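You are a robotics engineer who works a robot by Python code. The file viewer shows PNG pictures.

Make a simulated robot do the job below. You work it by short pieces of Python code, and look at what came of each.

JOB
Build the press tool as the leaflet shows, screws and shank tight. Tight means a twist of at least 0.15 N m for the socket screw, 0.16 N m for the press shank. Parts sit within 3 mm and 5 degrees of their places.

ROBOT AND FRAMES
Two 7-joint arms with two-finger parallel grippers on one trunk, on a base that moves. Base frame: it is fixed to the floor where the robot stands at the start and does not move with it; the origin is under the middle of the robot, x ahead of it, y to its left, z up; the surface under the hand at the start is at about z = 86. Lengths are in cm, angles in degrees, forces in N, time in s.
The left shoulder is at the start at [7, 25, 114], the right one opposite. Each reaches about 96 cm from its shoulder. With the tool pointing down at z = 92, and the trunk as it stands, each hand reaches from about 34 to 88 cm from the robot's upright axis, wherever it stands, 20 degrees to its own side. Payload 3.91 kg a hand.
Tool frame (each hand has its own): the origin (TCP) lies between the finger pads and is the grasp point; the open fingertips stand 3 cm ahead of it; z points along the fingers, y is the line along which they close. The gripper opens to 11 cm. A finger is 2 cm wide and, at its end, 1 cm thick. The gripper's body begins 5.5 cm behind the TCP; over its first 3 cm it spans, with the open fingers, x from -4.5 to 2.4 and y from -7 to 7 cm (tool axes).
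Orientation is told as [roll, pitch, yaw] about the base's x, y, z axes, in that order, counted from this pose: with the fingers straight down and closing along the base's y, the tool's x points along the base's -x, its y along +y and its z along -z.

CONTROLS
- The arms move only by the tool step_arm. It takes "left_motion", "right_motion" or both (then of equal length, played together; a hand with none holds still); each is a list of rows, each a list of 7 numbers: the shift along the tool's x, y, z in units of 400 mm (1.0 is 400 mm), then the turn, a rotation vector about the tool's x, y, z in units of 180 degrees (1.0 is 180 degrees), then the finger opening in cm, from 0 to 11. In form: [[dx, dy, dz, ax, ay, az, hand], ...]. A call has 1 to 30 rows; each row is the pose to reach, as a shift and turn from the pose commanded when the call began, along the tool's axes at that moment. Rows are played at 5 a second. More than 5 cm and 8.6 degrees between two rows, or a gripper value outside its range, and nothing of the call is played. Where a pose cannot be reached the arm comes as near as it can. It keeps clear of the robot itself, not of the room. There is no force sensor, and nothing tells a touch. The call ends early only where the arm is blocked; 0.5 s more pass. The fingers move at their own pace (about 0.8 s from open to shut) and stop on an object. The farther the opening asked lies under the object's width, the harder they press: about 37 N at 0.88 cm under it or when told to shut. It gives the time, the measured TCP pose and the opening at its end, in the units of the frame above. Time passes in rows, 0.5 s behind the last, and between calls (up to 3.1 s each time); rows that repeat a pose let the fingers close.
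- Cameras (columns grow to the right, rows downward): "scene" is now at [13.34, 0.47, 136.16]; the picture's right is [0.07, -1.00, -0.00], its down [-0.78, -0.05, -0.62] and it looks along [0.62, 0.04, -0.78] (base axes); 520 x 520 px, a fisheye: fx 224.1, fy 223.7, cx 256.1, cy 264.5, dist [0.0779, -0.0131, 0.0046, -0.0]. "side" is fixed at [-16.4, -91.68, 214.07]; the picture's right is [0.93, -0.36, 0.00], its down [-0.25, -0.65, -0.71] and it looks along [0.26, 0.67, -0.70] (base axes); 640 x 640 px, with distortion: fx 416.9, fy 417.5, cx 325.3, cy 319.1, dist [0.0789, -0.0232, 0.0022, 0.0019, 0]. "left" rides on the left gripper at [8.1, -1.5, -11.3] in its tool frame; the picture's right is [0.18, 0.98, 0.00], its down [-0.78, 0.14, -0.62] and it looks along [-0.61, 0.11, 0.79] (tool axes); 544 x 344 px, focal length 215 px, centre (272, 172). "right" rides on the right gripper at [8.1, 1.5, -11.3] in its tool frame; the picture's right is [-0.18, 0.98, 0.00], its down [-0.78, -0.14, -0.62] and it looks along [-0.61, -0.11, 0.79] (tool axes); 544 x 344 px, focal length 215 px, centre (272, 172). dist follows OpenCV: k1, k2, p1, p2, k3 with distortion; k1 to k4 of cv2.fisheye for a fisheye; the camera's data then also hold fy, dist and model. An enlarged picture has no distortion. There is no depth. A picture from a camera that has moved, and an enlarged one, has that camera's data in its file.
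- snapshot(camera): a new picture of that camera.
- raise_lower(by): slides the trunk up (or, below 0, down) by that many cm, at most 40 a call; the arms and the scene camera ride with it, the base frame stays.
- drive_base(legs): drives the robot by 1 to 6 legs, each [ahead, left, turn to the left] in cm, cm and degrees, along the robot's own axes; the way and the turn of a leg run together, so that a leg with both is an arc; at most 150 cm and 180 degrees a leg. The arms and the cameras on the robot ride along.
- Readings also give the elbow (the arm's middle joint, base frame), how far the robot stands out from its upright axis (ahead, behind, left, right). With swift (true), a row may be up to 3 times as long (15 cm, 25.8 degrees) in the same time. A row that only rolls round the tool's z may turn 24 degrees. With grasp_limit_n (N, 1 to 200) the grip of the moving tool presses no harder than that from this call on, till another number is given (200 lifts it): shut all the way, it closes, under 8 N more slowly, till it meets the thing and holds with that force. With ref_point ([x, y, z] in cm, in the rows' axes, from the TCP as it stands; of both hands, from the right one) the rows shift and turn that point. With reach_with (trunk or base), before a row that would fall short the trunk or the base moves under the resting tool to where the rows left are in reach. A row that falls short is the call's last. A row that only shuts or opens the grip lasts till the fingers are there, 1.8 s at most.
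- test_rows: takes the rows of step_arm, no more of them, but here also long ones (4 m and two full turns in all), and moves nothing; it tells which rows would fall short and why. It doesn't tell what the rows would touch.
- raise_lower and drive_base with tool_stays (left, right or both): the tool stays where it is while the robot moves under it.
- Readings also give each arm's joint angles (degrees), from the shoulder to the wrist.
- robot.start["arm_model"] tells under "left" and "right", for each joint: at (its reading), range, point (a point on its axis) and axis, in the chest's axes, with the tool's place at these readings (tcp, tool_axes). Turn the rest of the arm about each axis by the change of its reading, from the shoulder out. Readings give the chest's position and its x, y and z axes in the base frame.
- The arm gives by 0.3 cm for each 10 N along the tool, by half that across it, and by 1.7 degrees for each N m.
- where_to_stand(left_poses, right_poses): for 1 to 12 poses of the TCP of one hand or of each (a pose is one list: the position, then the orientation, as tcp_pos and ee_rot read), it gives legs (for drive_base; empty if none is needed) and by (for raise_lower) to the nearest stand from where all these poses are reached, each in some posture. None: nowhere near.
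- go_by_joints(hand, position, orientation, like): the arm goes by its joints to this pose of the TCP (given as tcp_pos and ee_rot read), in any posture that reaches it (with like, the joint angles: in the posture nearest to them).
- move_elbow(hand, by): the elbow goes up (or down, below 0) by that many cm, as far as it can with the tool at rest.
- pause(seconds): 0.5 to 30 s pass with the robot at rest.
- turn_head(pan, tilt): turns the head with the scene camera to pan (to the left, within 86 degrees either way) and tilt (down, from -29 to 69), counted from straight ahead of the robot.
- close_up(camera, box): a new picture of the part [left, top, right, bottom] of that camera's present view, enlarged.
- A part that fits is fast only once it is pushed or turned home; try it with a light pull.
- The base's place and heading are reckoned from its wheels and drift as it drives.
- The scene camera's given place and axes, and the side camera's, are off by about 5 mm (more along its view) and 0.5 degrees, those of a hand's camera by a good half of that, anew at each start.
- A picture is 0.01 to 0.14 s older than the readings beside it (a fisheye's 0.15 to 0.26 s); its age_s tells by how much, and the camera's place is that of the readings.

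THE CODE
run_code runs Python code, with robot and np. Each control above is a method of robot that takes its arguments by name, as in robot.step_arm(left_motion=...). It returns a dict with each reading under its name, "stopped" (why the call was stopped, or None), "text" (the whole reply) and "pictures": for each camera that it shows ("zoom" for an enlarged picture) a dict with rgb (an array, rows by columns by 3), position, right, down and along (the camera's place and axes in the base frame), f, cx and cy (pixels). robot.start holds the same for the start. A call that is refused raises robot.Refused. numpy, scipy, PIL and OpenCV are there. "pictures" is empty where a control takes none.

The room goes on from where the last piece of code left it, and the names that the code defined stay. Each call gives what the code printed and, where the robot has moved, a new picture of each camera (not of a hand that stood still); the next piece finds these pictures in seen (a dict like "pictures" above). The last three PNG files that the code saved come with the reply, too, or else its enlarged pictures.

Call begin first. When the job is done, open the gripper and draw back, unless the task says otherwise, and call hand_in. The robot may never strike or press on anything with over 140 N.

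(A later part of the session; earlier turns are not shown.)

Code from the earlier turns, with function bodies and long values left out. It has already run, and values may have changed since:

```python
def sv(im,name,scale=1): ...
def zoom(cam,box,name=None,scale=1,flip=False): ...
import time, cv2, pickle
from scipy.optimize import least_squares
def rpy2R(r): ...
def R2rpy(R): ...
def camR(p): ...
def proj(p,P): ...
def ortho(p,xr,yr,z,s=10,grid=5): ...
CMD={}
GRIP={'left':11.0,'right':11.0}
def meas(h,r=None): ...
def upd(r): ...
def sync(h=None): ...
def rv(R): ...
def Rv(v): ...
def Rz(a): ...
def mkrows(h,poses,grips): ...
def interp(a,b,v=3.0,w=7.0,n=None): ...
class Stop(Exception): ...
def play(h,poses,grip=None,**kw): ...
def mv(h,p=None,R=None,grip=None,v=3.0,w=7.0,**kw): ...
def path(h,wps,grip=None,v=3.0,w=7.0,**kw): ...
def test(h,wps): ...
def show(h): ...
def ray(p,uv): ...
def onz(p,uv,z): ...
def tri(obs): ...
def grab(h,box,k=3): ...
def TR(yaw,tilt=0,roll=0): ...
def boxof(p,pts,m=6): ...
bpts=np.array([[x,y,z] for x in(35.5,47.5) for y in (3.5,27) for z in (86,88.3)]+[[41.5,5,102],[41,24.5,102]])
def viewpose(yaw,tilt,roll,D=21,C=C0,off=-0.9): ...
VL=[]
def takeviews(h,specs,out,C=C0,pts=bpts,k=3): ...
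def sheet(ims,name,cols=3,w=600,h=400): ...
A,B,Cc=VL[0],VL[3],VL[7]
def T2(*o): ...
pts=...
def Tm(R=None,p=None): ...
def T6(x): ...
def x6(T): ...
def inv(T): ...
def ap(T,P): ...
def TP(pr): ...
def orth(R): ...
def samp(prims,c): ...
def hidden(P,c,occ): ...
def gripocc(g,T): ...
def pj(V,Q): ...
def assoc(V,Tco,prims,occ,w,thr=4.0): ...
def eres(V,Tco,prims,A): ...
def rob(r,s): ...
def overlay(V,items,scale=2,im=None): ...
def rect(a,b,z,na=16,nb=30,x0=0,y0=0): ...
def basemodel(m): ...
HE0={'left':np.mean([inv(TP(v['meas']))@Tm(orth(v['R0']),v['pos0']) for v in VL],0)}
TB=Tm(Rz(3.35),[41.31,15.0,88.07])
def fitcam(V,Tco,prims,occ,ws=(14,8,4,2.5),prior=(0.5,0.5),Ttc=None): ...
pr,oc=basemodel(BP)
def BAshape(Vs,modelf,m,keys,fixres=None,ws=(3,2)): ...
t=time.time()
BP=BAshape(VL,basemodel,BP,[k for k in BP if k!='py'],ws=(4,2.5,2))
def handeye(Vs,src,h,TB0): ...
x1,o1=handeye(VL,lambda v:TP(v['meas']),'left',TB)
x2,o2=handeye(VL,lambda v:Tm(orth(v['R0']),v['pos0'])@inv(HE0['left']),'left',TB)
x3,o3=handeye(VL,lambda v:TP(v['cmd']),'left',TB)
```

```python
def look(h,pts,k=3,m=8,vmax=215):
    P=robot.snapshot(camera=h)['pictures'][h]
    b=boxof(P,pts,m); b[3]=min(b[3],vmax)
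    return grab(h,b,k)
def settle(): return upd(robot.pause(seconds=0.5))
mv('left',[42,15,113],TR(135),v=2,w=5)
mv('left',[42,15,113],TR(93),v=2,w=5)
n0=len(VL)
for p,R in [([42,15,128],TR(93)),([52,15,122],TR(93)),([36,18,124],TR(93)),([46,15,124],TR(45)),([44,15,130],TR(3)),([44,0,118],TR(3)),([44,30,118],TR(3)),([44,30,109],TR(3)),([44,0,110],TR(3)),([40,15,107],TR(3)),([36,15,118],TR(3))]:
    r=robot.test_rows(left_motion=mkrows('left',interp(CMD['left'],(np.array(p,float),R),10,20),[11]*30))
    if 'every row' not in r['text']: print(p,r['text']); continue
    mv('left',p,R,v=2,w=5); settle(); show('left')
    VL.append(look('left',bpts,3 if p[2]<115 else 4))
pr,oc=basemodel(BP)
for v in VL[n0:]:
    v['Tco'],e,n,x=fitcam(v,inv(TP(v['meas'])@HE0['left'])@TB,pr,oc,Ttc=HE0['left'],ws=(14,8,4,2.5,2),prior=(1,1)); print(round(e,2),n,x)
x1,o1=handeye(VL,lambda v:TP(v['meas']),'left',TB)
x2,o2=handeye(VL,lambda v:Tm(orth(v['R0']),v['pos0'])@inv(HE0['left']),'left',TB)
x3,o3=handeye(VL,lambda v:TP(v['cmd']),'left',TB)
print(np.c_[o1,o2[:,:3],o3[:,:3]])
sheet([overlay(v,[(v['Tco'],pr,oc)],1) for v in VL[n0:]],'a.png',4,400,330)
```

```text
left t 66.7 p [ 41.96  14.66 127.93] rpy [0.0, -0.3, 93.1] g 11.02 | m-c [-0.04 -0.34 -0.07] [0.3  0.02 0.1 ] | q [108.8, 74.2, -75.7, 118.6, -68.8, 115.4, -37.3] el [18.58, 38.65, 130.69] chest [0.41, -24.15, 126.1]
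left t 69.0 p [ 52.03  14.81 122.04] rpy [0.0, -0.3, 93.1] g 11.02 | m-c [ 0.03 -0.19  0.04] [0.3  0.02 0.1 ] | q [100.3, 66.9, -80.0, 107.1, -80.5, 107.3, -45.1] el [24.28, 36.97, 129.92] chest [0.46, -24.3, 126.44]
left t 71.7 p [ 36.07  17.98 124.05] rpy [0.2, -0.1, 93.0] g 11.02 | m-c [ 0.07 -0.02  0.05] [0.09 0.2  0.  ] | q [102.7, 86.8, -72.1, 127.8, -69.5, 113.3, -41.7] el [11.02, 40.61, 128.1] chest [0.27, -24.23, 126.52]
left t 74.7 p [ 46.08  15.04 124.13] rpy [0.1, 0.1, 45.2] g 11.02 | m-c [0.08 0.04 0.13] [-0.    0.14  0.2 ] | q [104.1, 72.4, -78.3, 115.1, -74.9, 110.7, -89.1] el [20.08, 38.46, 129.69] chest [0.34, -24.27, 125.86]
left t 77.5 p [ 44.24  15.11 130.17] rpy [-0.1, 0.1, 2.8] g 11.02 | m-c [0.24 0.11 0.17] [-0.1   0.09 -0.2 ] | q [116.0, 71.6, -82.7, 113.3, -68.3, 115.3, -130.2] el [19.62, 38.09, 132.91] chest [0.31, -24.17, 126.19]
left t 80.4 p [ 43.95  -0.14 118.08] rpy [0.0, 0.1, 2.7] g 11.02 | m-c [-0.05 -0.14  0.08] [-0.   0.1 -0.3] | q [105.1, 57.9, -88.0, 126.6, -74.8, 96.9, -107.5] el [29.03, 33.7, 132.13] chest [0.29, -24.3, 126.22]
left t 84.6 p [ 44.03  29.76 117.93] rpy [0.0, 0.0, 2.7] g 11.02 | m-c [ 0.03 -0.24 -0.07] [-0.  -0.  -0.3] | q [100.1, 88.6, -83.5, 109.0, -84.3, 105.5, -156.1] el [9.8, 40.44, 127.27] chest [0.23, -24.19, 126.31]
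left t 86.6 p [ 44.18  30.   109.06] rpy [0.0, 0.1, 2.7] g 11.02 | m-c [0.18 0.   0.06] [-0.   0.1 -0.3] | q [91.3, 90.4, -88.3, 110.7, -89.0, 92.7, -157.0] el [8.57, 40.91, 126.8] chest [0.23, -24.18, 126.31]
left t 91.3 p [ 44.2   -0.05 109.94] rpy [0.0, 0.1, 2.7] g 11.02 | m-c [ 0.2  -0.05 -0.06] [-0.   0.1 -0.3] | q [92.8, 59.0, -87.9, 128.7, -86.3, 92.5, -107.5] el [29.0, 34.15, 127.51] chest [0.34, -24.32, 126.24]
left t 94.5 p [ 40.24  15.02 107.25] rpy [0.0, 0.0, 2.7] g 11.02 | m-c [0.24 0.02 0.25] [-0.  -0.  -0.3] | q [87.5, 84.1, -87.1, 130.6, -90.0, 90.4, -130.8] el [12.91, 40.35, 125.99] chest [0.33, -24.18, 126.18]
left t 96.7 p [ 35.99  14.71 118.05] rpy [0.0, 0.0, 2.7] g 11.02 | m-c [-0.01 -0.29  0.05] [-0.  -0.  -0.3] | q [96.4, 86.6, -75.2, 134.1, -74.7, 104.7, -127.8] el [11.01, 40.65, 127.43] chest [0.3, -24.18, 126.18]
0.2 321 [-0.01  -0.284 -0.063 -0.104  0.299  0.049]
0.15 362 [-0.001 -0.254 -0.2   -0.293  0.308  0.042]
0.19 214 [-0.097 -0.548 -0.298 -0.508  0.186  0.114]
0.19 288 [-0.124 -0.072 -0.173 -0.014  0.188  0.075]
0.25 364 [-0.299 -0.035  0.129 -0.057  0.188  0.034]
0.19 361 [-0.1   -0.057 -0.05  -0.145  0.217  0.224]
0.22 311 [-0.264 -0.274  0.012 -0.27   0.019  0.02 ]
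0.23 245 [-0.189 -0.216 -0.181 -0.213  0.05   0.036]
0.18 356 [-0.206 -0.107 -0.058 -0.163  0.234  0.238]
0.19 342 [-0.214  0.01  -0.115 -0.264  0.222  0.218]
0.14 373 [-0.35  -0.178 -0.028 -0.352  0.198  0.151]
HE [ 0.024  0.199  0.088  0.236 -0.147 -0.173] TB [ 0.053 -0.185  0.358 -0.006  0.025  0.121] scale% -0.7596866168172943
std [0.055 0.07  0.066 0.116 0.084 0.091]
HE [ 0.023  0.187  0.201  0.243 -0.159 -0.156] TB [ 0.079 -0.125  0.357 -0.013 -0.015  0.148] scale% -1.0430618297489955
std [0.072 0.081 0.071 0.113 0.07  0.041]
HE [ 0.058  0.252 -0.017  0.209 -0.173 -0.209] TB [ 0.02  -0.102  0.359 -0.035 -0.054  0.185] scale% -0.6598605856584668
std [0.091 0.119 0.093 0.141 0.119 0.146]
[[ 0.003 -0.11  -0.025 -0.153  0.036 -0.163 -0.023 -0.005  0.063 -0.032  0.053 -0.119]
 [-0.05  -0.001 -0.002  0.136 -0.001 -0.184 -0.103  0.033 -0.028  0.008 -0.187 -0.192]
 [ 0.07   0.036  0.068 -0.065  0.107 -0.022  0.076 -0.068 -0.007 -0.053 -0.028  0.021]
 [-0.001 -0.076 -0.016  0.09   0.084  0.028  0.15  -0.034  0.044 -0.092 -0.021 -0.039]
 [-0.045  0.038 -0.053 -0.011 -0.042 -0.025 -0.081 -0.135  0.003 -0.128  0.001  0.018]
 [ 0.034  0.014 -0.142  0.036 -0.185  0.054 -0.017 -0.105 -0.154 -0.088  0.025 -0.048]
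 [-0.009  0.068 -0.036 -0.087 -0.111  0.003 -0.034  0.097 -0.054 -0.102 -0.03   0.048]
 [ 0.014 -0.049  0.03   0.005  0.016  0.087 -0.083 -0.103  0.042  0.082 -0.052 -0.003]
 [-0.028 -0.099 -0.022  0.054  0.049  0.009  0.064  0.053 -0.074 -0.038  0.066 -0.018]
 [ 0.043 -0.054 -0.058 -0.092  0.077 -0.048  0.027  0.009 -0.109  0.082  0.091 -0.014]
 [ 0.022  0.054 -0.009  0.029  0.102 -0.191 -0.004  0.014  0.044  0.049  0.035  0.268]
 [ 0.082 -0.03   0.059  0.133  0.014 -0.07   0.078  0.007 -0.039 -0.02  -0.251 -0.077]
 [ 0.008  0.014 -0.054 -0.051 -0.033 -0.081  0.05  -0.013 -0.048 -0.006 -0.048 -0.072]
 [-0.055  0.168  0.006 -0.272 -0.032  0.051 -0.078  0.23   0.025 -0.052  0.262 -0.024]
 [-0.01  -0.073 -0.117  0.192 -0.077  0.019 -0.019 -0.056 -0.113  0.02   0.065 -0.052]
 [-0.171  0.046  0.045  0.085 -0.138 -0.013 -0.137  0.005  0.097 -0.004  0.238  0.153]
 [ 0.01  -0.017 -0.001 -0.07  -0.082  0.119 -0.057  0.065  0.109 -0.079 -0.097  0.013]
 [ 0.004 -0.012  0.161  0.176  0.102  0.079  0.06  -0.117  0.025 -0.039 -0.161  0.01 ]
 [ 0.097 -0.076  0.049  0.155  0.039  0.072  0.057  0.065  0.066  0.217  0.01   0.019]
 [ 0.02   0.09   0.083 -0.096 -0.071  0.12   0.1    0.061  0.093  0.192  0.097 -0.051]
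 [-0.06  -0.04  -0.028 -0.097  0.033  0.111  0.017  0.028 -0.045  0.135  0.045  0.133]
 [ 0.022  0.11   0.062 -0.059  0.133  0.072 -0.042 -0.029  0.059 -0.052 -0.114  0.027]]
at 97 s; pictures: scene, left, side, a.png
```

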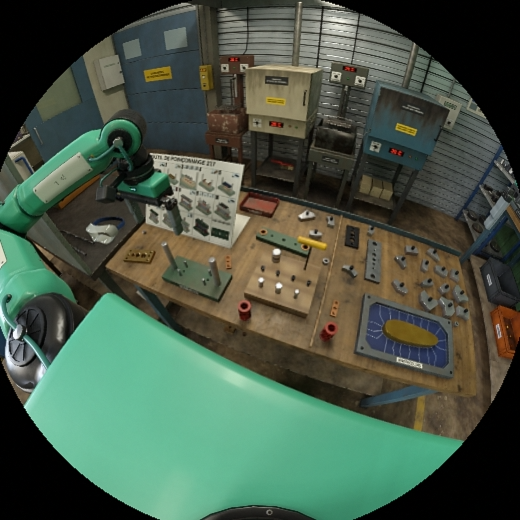

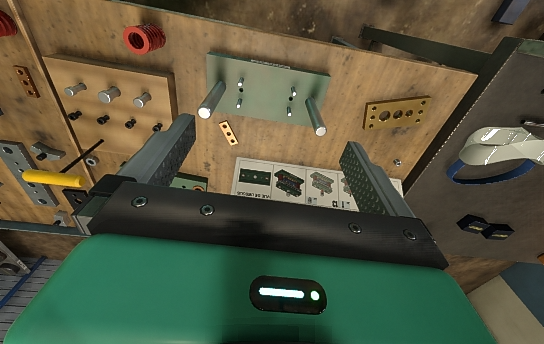

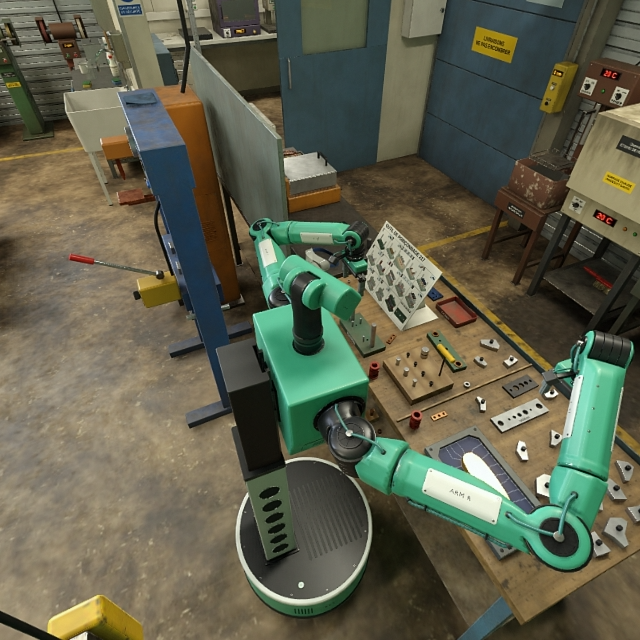

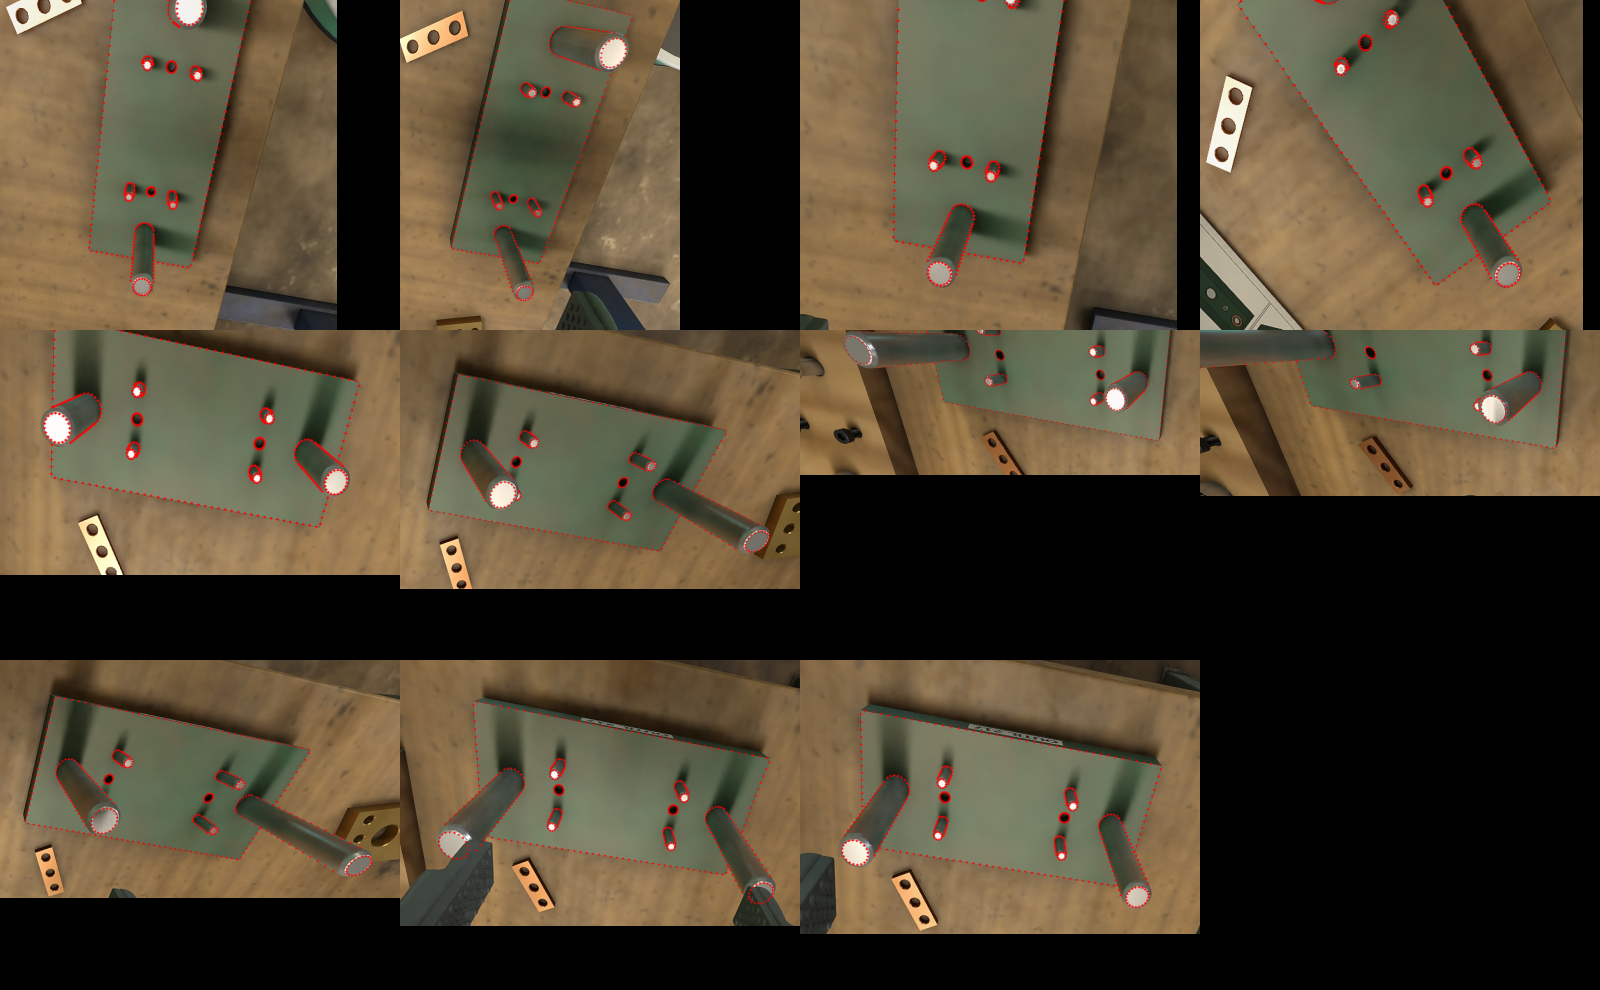

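```python
sc=1-0.009
BP={k:float(v*sc) for k,v in BP.items()}
for v in VL: v['Tco'][:3,3]*=sc
xm=(x1+x2)/2
HE={'left':HE0['left']@T6(xm[:6])}
TB=Tm(Rz(3.35+xm[11]),TB[:3,3]+xm[6:9]); print(HE['left'],TB,BP)
mv('left',[42,22,114],TR(3),v=2,w=5)
FV=[]
for g in (11,7,3,0.6):
    mv('left',grip=g); settle(); FV.append(grab('left',[130,70,400,200] if g>6 else [200,80,340,200],4)); print(FV[-1]['g'],FV[-1]['rgb'].shape)
sv(FV[0]['rgb'],'a.png',1.5); sv(FV[1]['rgb'],'b.png',1.5); sheet([FV[2]['rgb'],FV[3]['rgb']],'c.png',2,840,720)
```

```text
[[  0.178  -0.778  -0.602   7.818]
 [  0.984   0.143   0.106  -1.393]
 [  0.003  -0.612   0.791 -11.281]
 [  0.      0.      0.      1.   ]] [[ 0.998 -0.061  0.    41.376]
 [ 0.061  0.998  0.    14.845]
 [ 0.     0.     1.    88.427]
 [ 0.     0.     0.     1.   ]] {'a': 4.994027375956162, 'b': 11.009242773886696, 'dx': 1.906381438064256, 'dy': 4.716209923828765, 'dr': 0.3969432925185419, 'dh': 3.091203413108816, 'dtr': 0.30350074293614115, 'hr': 0.3894404327557383, 'py': 8.4235, 'rR': 0.9925988286850641, 'rL': 0.8921537562482209, 'ph': 12.382046423223342, 'tR': 0.7318289811367034, 'tL': 0.6687942005315981}
11.02 (520, 1080, 3)
6.98 (520, 1080, 3)
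2.99 (480, 560, 3)
0.59 (480, 560, 3)
at 103 s; pictures: scene, left, side, a.png, b.png, c.png
```

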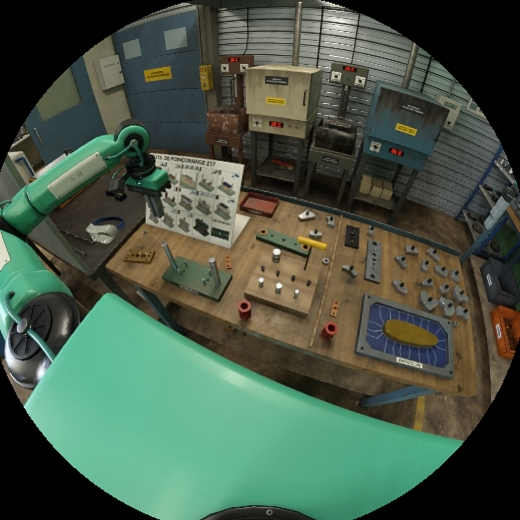

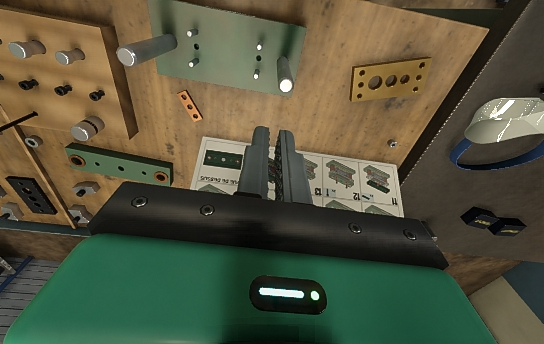

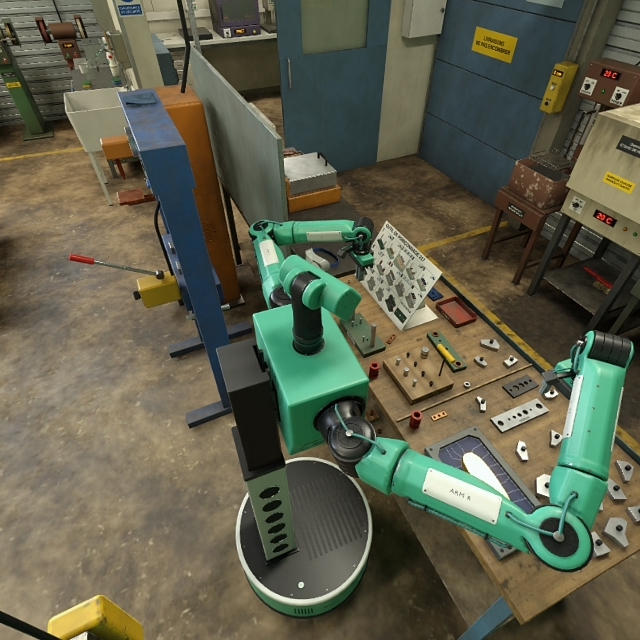

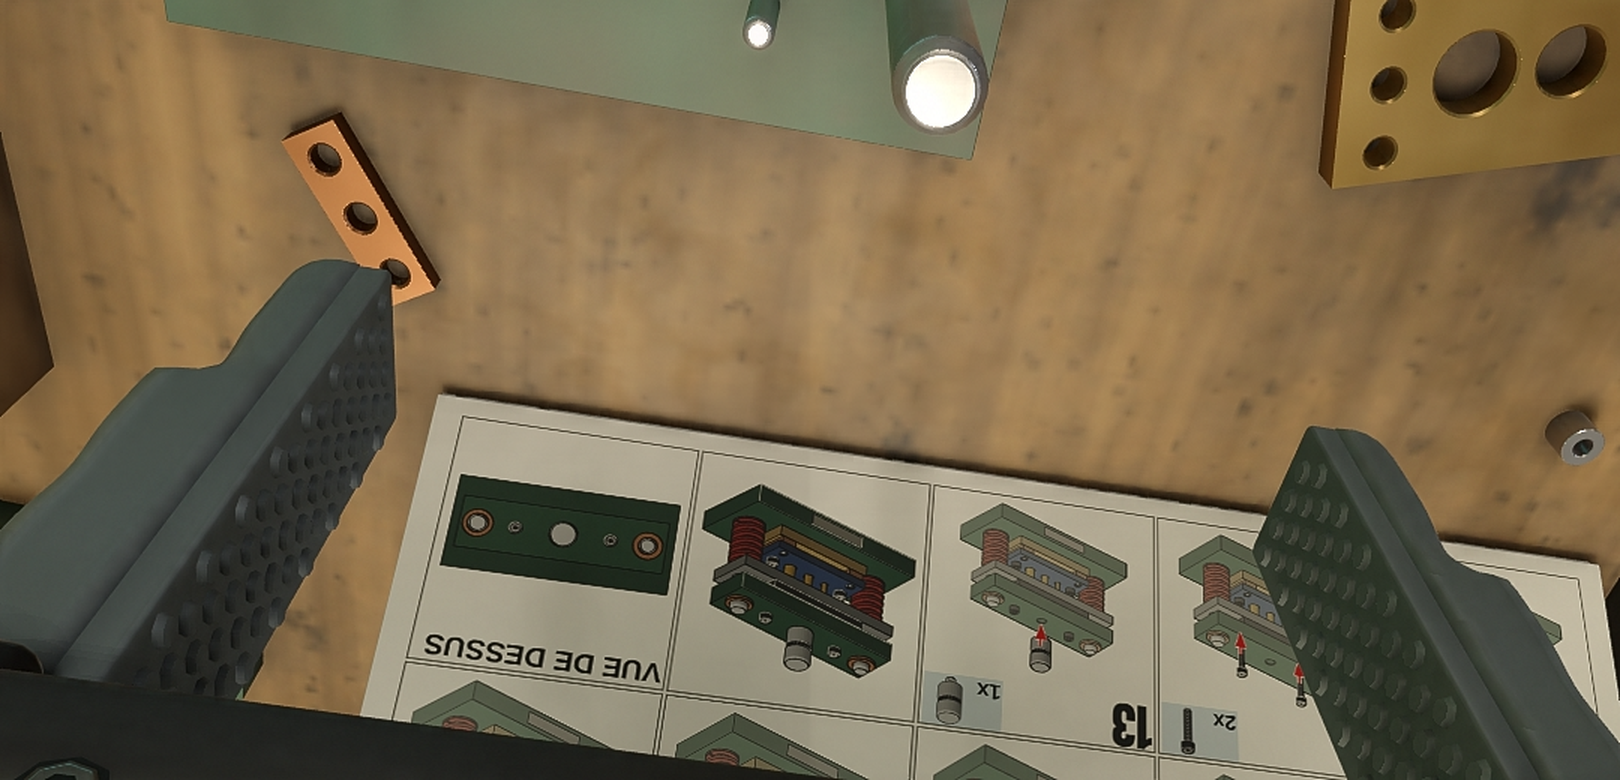

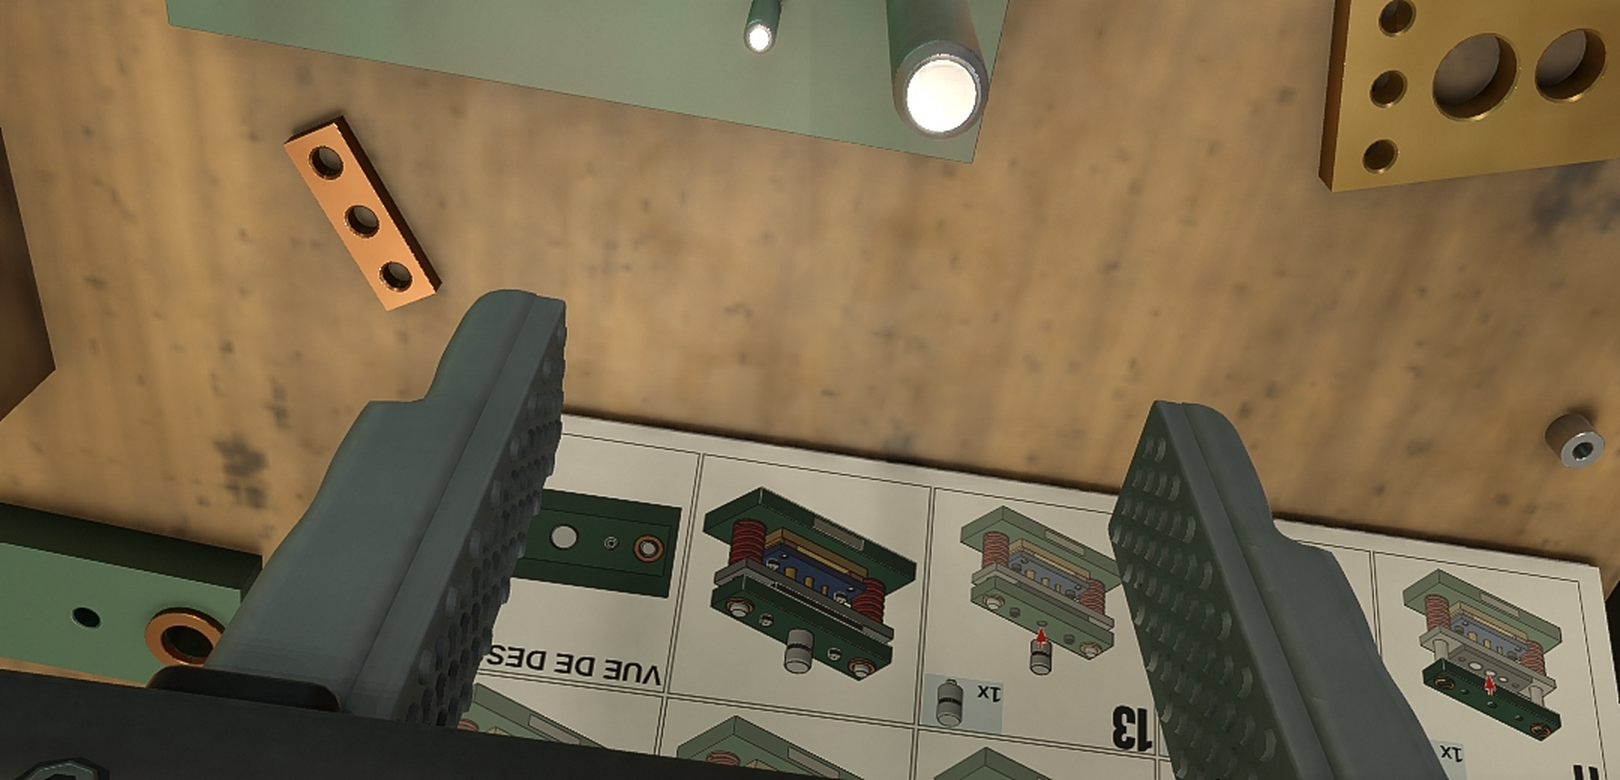

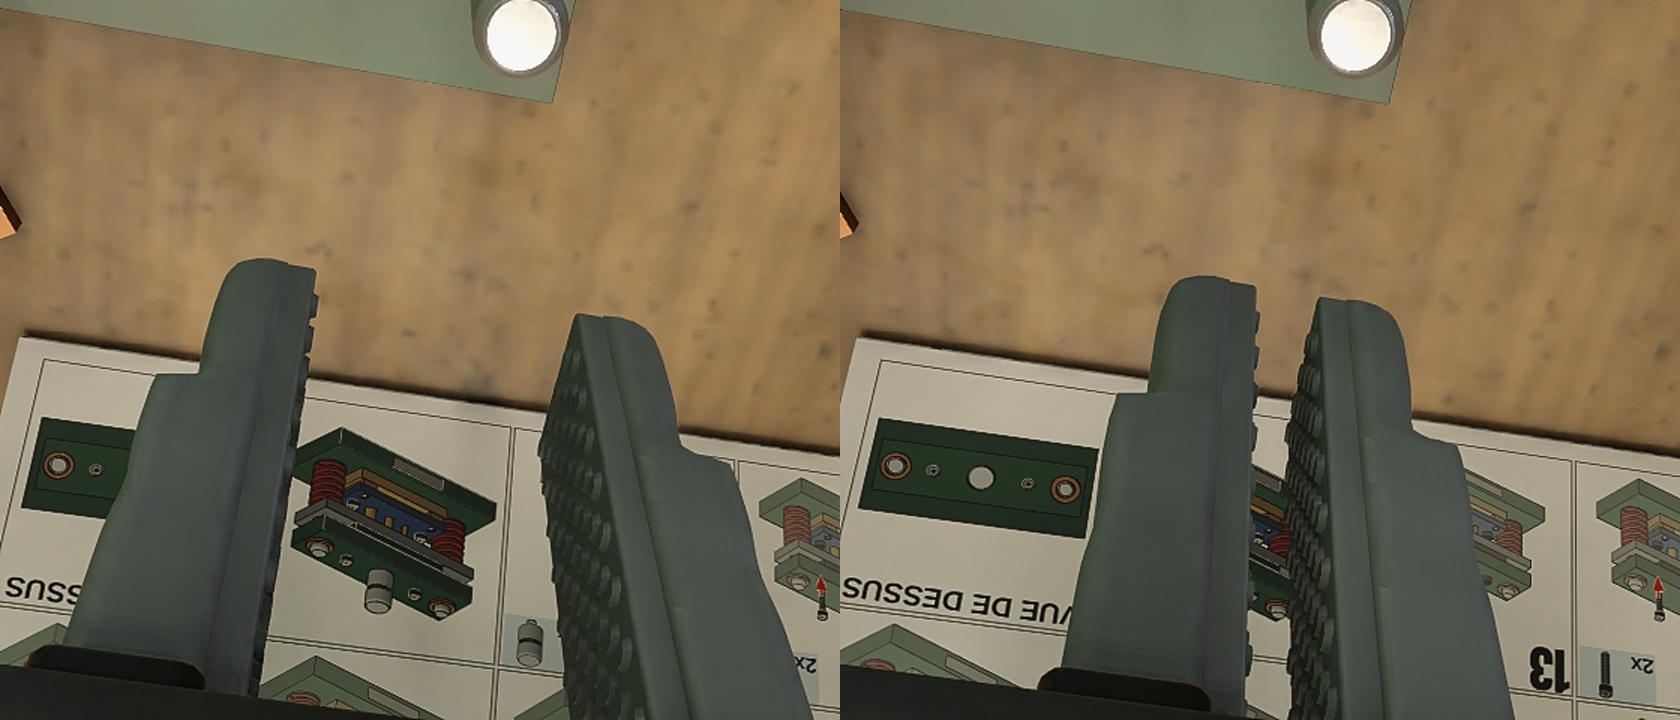

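```python
def camview(V,Twc):
    d=dict(V); d.update(position=Twc[:3,3],right=Twc[:3,0],down=Twc[:3,1],along=Twc[:3,2]); return d
obs=[(0,-1,391,269),(0,1,1310,426),(1,-1,566,299),(1,1,1155,400),(2,-1,316,269),(2,1,577,313),(3,-1,416,285),(3,1,479,296)]
def ff(x,obs=obs):
    return np.concatenate([proj(camview(FV[i],HE['left']),np.array([x[0],x[1]+s*(FV[i]['g']/2+x[3]),x[2]]))-np.array([u,v])/1.5 for i,s,u,v in obs])
s=least_squares(ff,[1,0,3,0]); print(s.x,s.fun)
o2_=[(0,-1,397,415),(0,1,1254,550),(1,1,1109,528),(2,1,538,440)]
s2=least_squares(lambda x:ff(np.r_[x,s.x[3]],o2_),[-1,0,3]); print(s2.x,s2.fun)
mv('left',[42,15,112],TR(93),grip=11,v=2,w=5); settle()
P=robot.snapshot(camera='scene')['pictures']['scene']; uv=proj(P,meas('left')[0]+[0,-1,7]); 
G1=zoom('scene',[uv[0]-50,uv[1]-50,uv[0]+50,uv[1]+50],'a.png',2)
P=robot.snapshot(camera='side')['pictures']['side']; uv=proj(P,meas('left')[0]+[0,-1,7]); 
G2=zoom('side',[uv[0]-53,uv[1]-53,uv[0]+53,uv[1]+53],'b.png',1.6); Gm=TP(meas('left'))
```

```text
[ 0.957 -0.005  2.892  0.095] [-0.68   1.164  0.224 -0.837  0.379  0.862 -0.206 -0.866  0.074 -0.225 -0.147 -0.481 -0.102  0.234  0.478  0.025]
[-0.968 -0.005  2.913] [-0.487  0.113 -0.343 -0.865 -0.759 -1.322  1.595  2.03 ]
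at 109 s; pictures: scene, left, side, a.png, b.png
```

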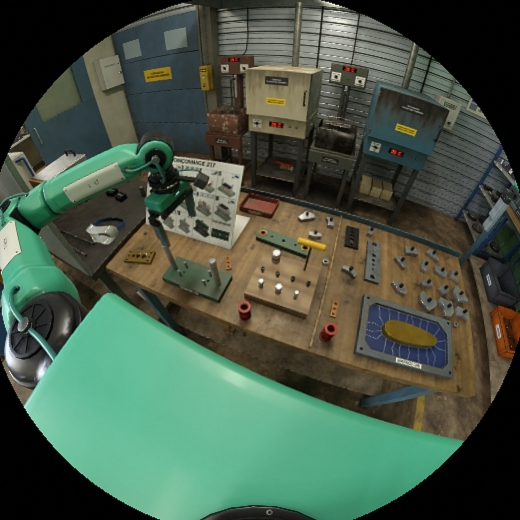

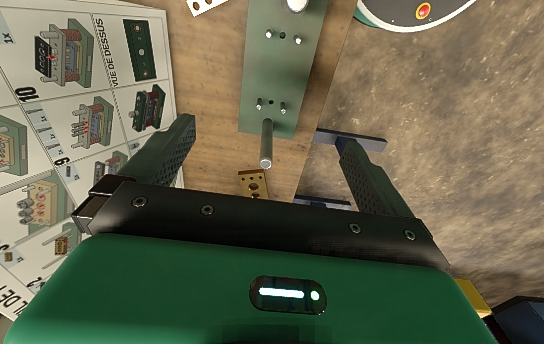

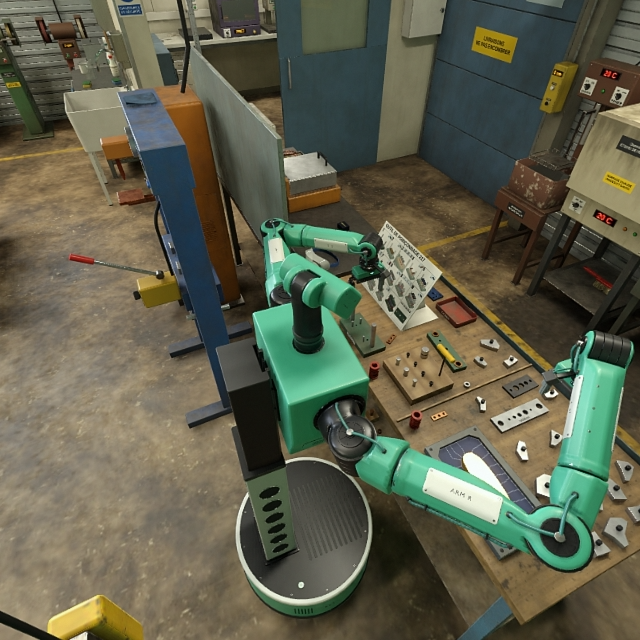

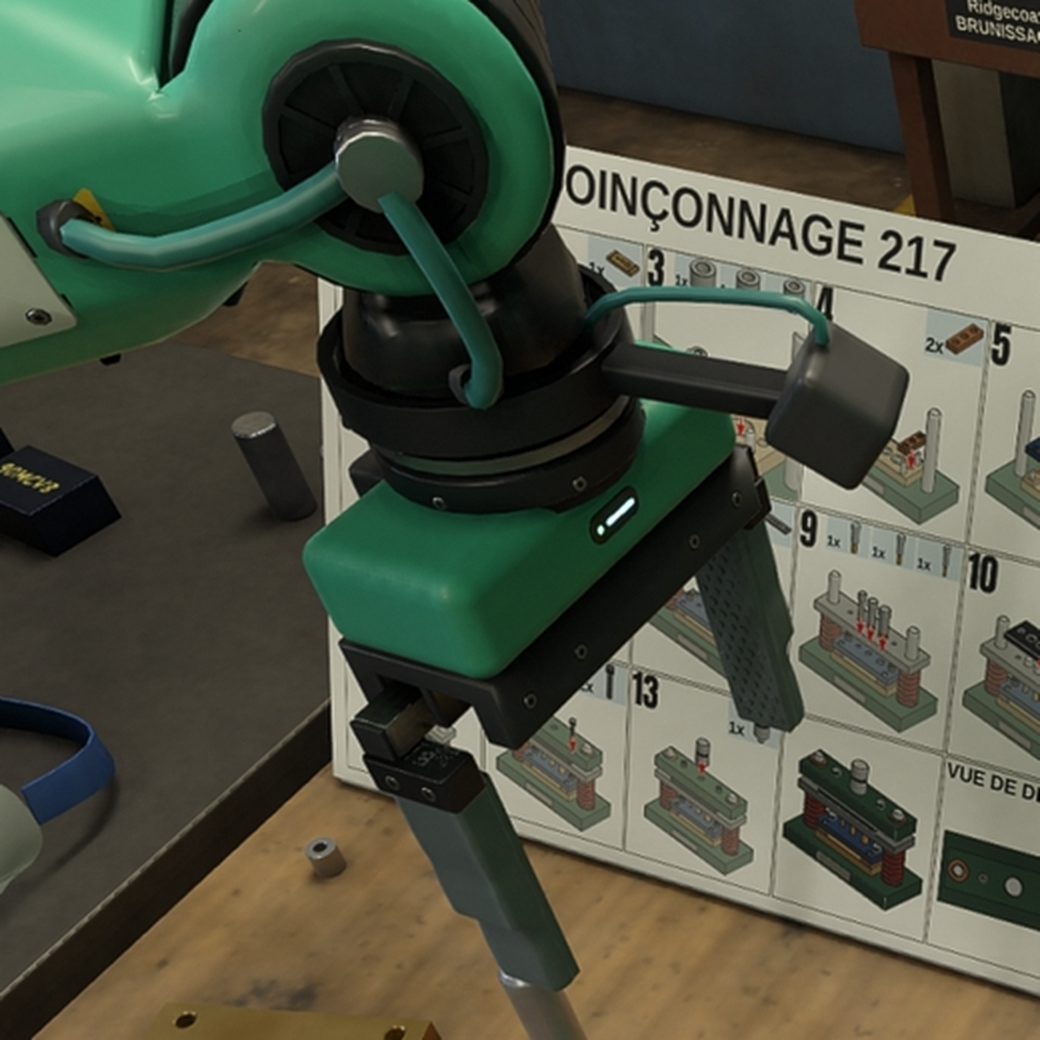

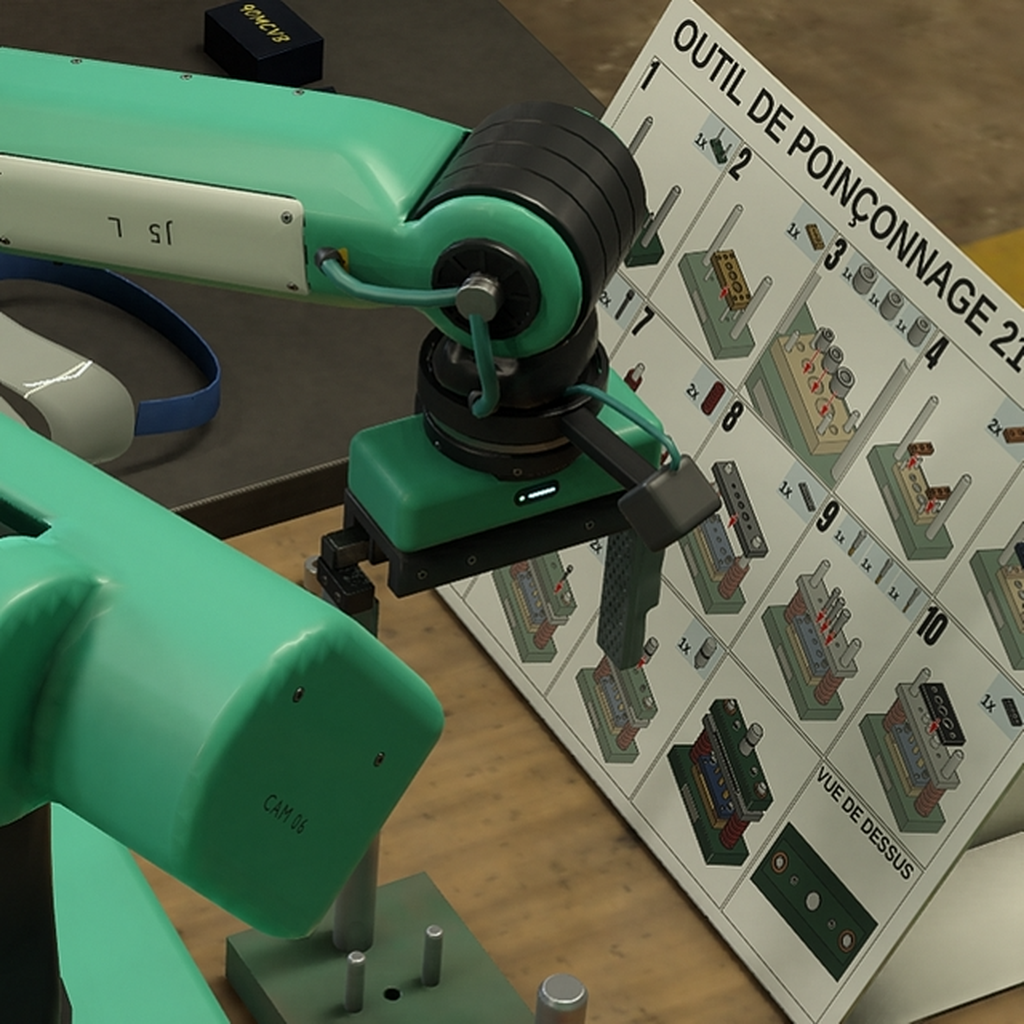

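```python
def avgT(Ts,w=None):
    w=np.ones(len(Ts)) if w is None else np.array(w,float); w=w/w.sum(); T=sum(a*t for a,t in zip(w,Ts)); T[:3,:3]=orth(T[:3,:3]); return T
def Twt(V): return avgT([TP(V['meas']),Tm(orth(V['R0']),V['pos0'])@inv(HE0[V['h']])])
def Twc(V): return Twt(V)@HE[V['h']]
def cv_(V): return camview(V,Twc(V))
def boxpts(c,a,b,z0,z1,yaw=0): return np.array([np.r_[c[0],c[1],0]+Rz(yaw)@[x,y,z] for x in(-a,a) for y in(-b,b) for z in(z0,z1)])
def goto(h,p,R=None,v=2,w=5,**kw):
    R=CMD[h][1] if R is None else R
    r=robot.test_rows(**{h+'_motion':mkrows(h,interp(CMD[h],(np.array(p,float),R),10,20),[GRIP[h]]*30)})
    if 'every row' not in r['text']: raise Stop(r['text'])
    return mv(h,p,R,v=v,w=w,**kw)
VB=[]; bp=boxpts((40.5,43),3.2,6.2,86,88,18)
goto('left',[41,40,112],TR(111))
for p,R in [([41,43,101],TR(111)),([41,41,100],TR(20)),([45,44,100],TR(20,20))]:
    goto('left',p,R); settle(); show('left'); VB.append(look('left',bp,4))
for v,n in zip(VB,'abc'): sv(v['rgb'],n+'.png',1.5)
```

```text
left t 114.5 p [ 40.91  42.73 101.17] rpy [0.0, 0.2, 110.9] g 10.97 | m-c [-0.09 -0.27  0.17] [-0.19 -0.07 -0.1 ] | q [76.2, 96.8, -85.9, 96.8, -89.4, 80.0, -69.2] el [3.9, 40.8, 126.54] chest [0.34, -24.11, 125.69]
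left t 119.1 p [ 41.19  40.91 100.1 ] rpy [-0.3, -0.2, 20.1] g 10.97 | m-c [ 0.19 -0.09  0.1 ] [-0.21 -0.29  0.1 ] | q [72.3, 96.6, -83.2, 99.5, -89.7, 78.5, -157.1] el [4.08, 40.48, 126.28] chest [0.25, -24.19, 125.4]
left t 121.0 p [ 44.9   43.99 100.12] rpy [0.0, 19.9, 20.2] g 10.97 | m-c [-0.1  -0.01  0.12] [ 0.03 -0.09  0.2 ] | q [73.4, 81.4, -81.9, 75.0, -85.6, 100.4, -166.4] el [14.6, 40.21, 123.91] chest [0.39, -24.16, 125.92]
at 121 s; pictures: scene, left, side, a.png, b.png, c.png
```

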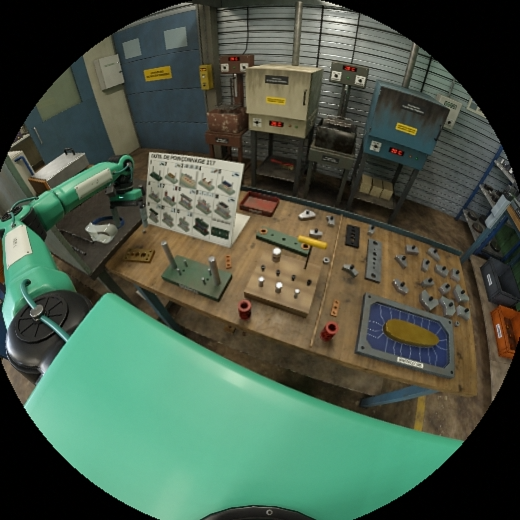

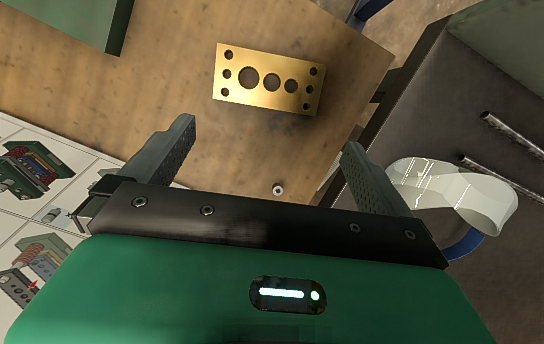

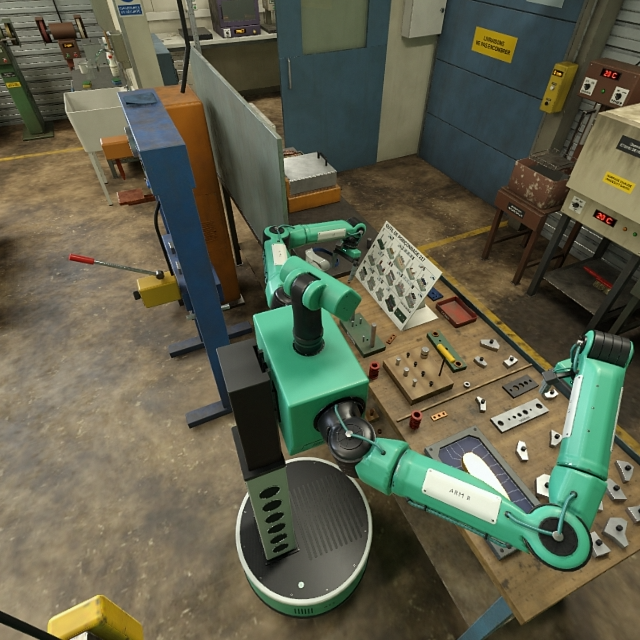

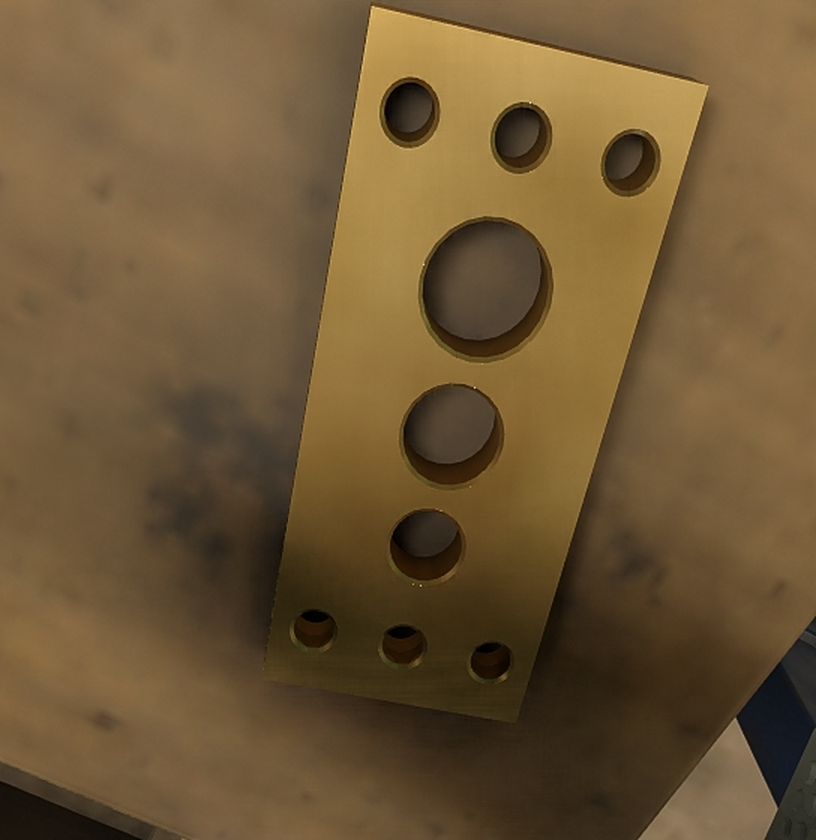

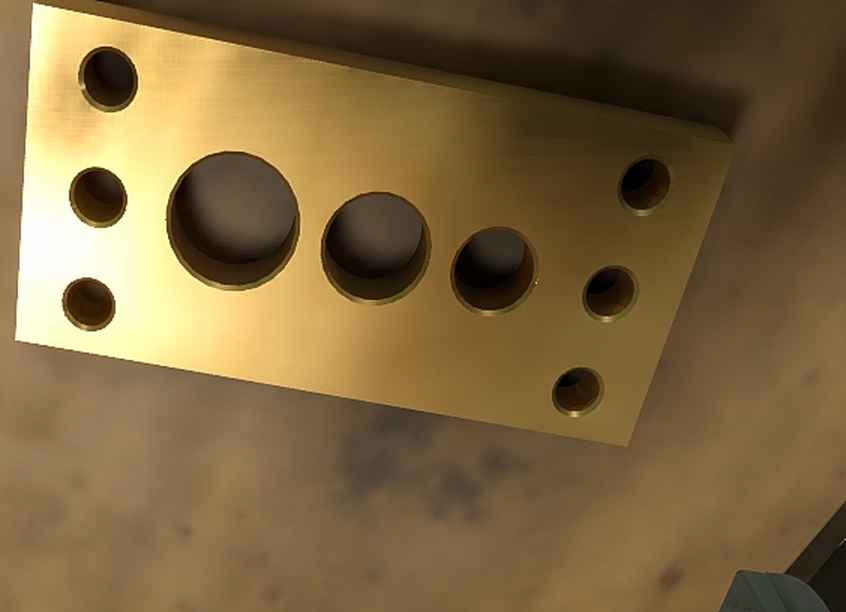

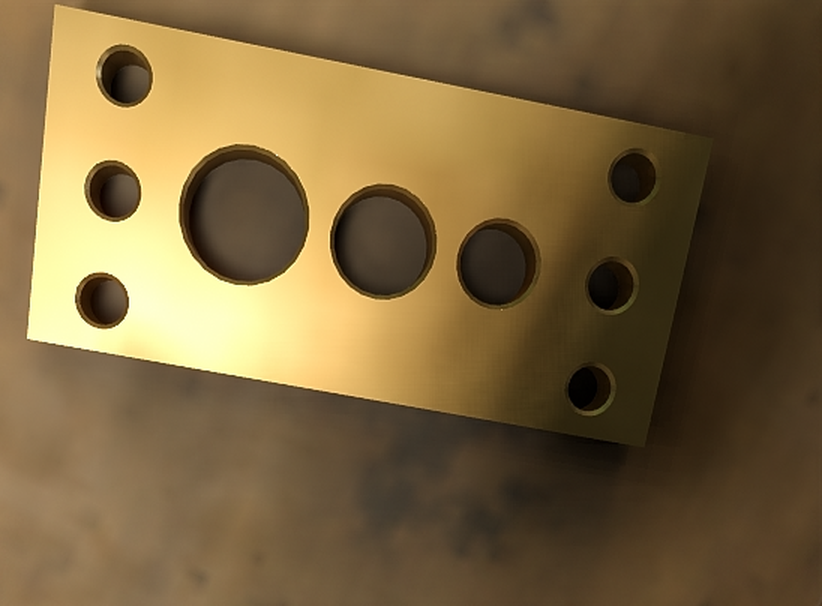

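```python
def T3(s,*o):
    return tri([(cv_(v),(u/s,w/s)) for v,u,w in o])
a,b,c=VB
for nm,o in dict(c1=[(a,709,86),(b,33,3),(c,55,4)],c2=[(a,372,5),(b,16,340),(c,27,339)],c3=[(a,264,680),(b,628,446),(c,645,446)],c4=[(a,517,722),(b,735,143),(c,712,138)],
  big=[(a,485,289),(b,233,220),(c,244,214)],mid=[(a,452,436),(b,376,248),(c,383,241)],sm=[(a,427,547),(b,494,271),(c,499,264)],bot=[(a,697,79),(b,96,0)]).items(): print(nm,*T3(1.5,*o))
def fitobj(Vs,modelf,m,keys,T0,ws=(10,5,3,2),dof=(0,1,2,5),sp=0.05,sr=0.07,extra=None,quiet=False,eocc=None):
    """object pose in the world (and shape keys) from several views, with small corrections of each camera"""
    m=dict(m); nk=len(keys); nd=len(dof); x=np.zeros(nk+nd+6*len(Vs)); W=[inv(Twc(v)) for v in Vs]
    def un(x):
        mm=dict(m); mm.update({k:m[k]+x[i] for i,k in enumerate(keys)}); d=np.zeros(6); d[list(dof)]=x[nk:nk+nd]; T=T0@T6(d)
        return mm,T,[T6(x[nk+nd+6*i:nk+nd+6*i+6])@W[i]@T for i in range(len(Vs))]
    for w in ws:
        mm,T,Tc=un(x); pr,oc=modelf(mm)
        As=[assoc(v,t,pr,oc+gripocc(v['g'],HE[v['h']]@t)+(eocc(T) if eocc else []),w) for v,t in zip(Vs,Tc)]
        def f(x):
            mm,T,Tc=un(x); pr,_=modelf(mm)
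            return np.concatenate([rob(eres(v,t,pr,A),max(w/5,0.4))*A['wt'] for v,t,A in zip(Vs,Tc,As)]+[x[nk+nd:]/np.tile([sp]*3+[sr]*3,len(Vs))*(1 if w<4 else 3),x[:nk+nd]*0.3])
        s=least_squares(f,x,x_scale='jac',max_nfev=25); x=s.x
    mm,T,Tc=un(x)
    for v,t in zip(Vs,Tc): v['Tco']=t
    if not quiet: print('med %.2f'%np.median(abs(s.fun)),'n',[len(A['k']) for A in As],'pose',x6(T),{k:round(float(mm[k]),3) for k in keys})
    return mm,T
def six(m): return [('c',(sx*m['dx'],sy*m['dy'],0),m['r6'],14) for sx in(-1,0,1) for sy in(-1,1)]
def brassmodel(m):
    pr=rect(m['a'],m['b'],0,14,24)+rect(m['a'],m['b'],-m['t'],8,12)+six(m)+[('c',(0,m['y%d'%i],0),m['r%d'%i],24) for i in(1,2,3)]
    pr+=[('c',(0,m['y%d'%i],-m['t']),m['r%d'%i]-m['ch'],0) for i in()]
    return pr,[('b',(-m['a']+.01,-m['b']+.01,-m['t']+.01),(m['a']-.01,m['b']-.01,-.01))]
```

```text
c1 [39.157 34.923 87.471] [0.035 0.039 0.054]
c2 [44.426 36.863 87.437] [0.04  0.026 0.047]
c3 [40.221 48.119 87.5  ] [0.038 0.043 0.049]
c4 [34.991 46.157 87.428] [0.047 0.06  0.059]
big [40.493 39.349 87.307] [0.01  0.032 0.034]
mid [39.59  41.798 87.371] [0.024 0.032 0.039]
sm [38.829 43.872 87.413] [0.04  0.047 0.057]
bot [38.95  35.26  85.645] [0.399 0.399]
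at 121 s; pictures: none, as the robot has not moved
```

```python
def brassmodel(m):
    pr=rect(m['a'],m['b'],0,14,24)+six(m)+[('c',(0,m['y%d'%i],0),m['r%d'%i],24) for i in(1,2,3)]
    pr+=[('c',(0,m['y%d'%i],-m['t']),m['r%d'%i]-m['ch'],1) for i in()]
    return pr,[('b',(-m['a']+.01,-m['b']+.01,-m['t']+.01),(m['a']-.01,m['b']-.01,-.01))]
MB=dict(a=2.8,b=6.0,t=1.2,dx=BP['dx'],dy=BP['dy'],r6=0.52,y1=-2.31,y2=0.3,y3=2.51,r1=1.2,r2=1.0,r3=0.83)
MB,Tbr=fitobj(VB,brassmodel,MB,['a','b','dx','dy','r6','y1','y2','y3','r1','r2','r3'],Tm(Rz(20.4),[39.7,41.52,87.43]))
pr,oc=brassmodel(MB)
# lower rims seen through the three big holes give bore and thickness
def brass_low(m): 
    pr,oc=brassmodel(m); return pr+[('c',(0,m['y%d'%i],-m['t']),m['r%d'%i]-m['ch'],14,'far') for i in(1,2,3)],[]
MB['ch']=0.08
M2,_=fitobj(VB,brass_low,MB,['t','ch'],Tbr,ws=(6,4,2))
sheet([overlay(v,[(v['Tco'],*brass_low(M2))],1.5) for v in VB],'a.png',2,850,840)
```

```text
med 0.12 n [231, 226, 230] pose [39.711 41.527 87.446  0.     0.    20.293] {'a': 2.807, 'b': 6.012, 'dx': 1.888, 'dy': 4.655, 'r6': 0.453, 'y1': -2.301, 'y2': 0.304, 'y3': 2.451, 'r1': 1.193, 'r2': 0.995, 'r3': 0.746}
med 0.12 n [270, 263, 264] pose [39.711 41.527 87.446  0.     0.    20.294] {'t': 1.32, 'ch': 0.073}
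at 121 s; pictures: a.png
```

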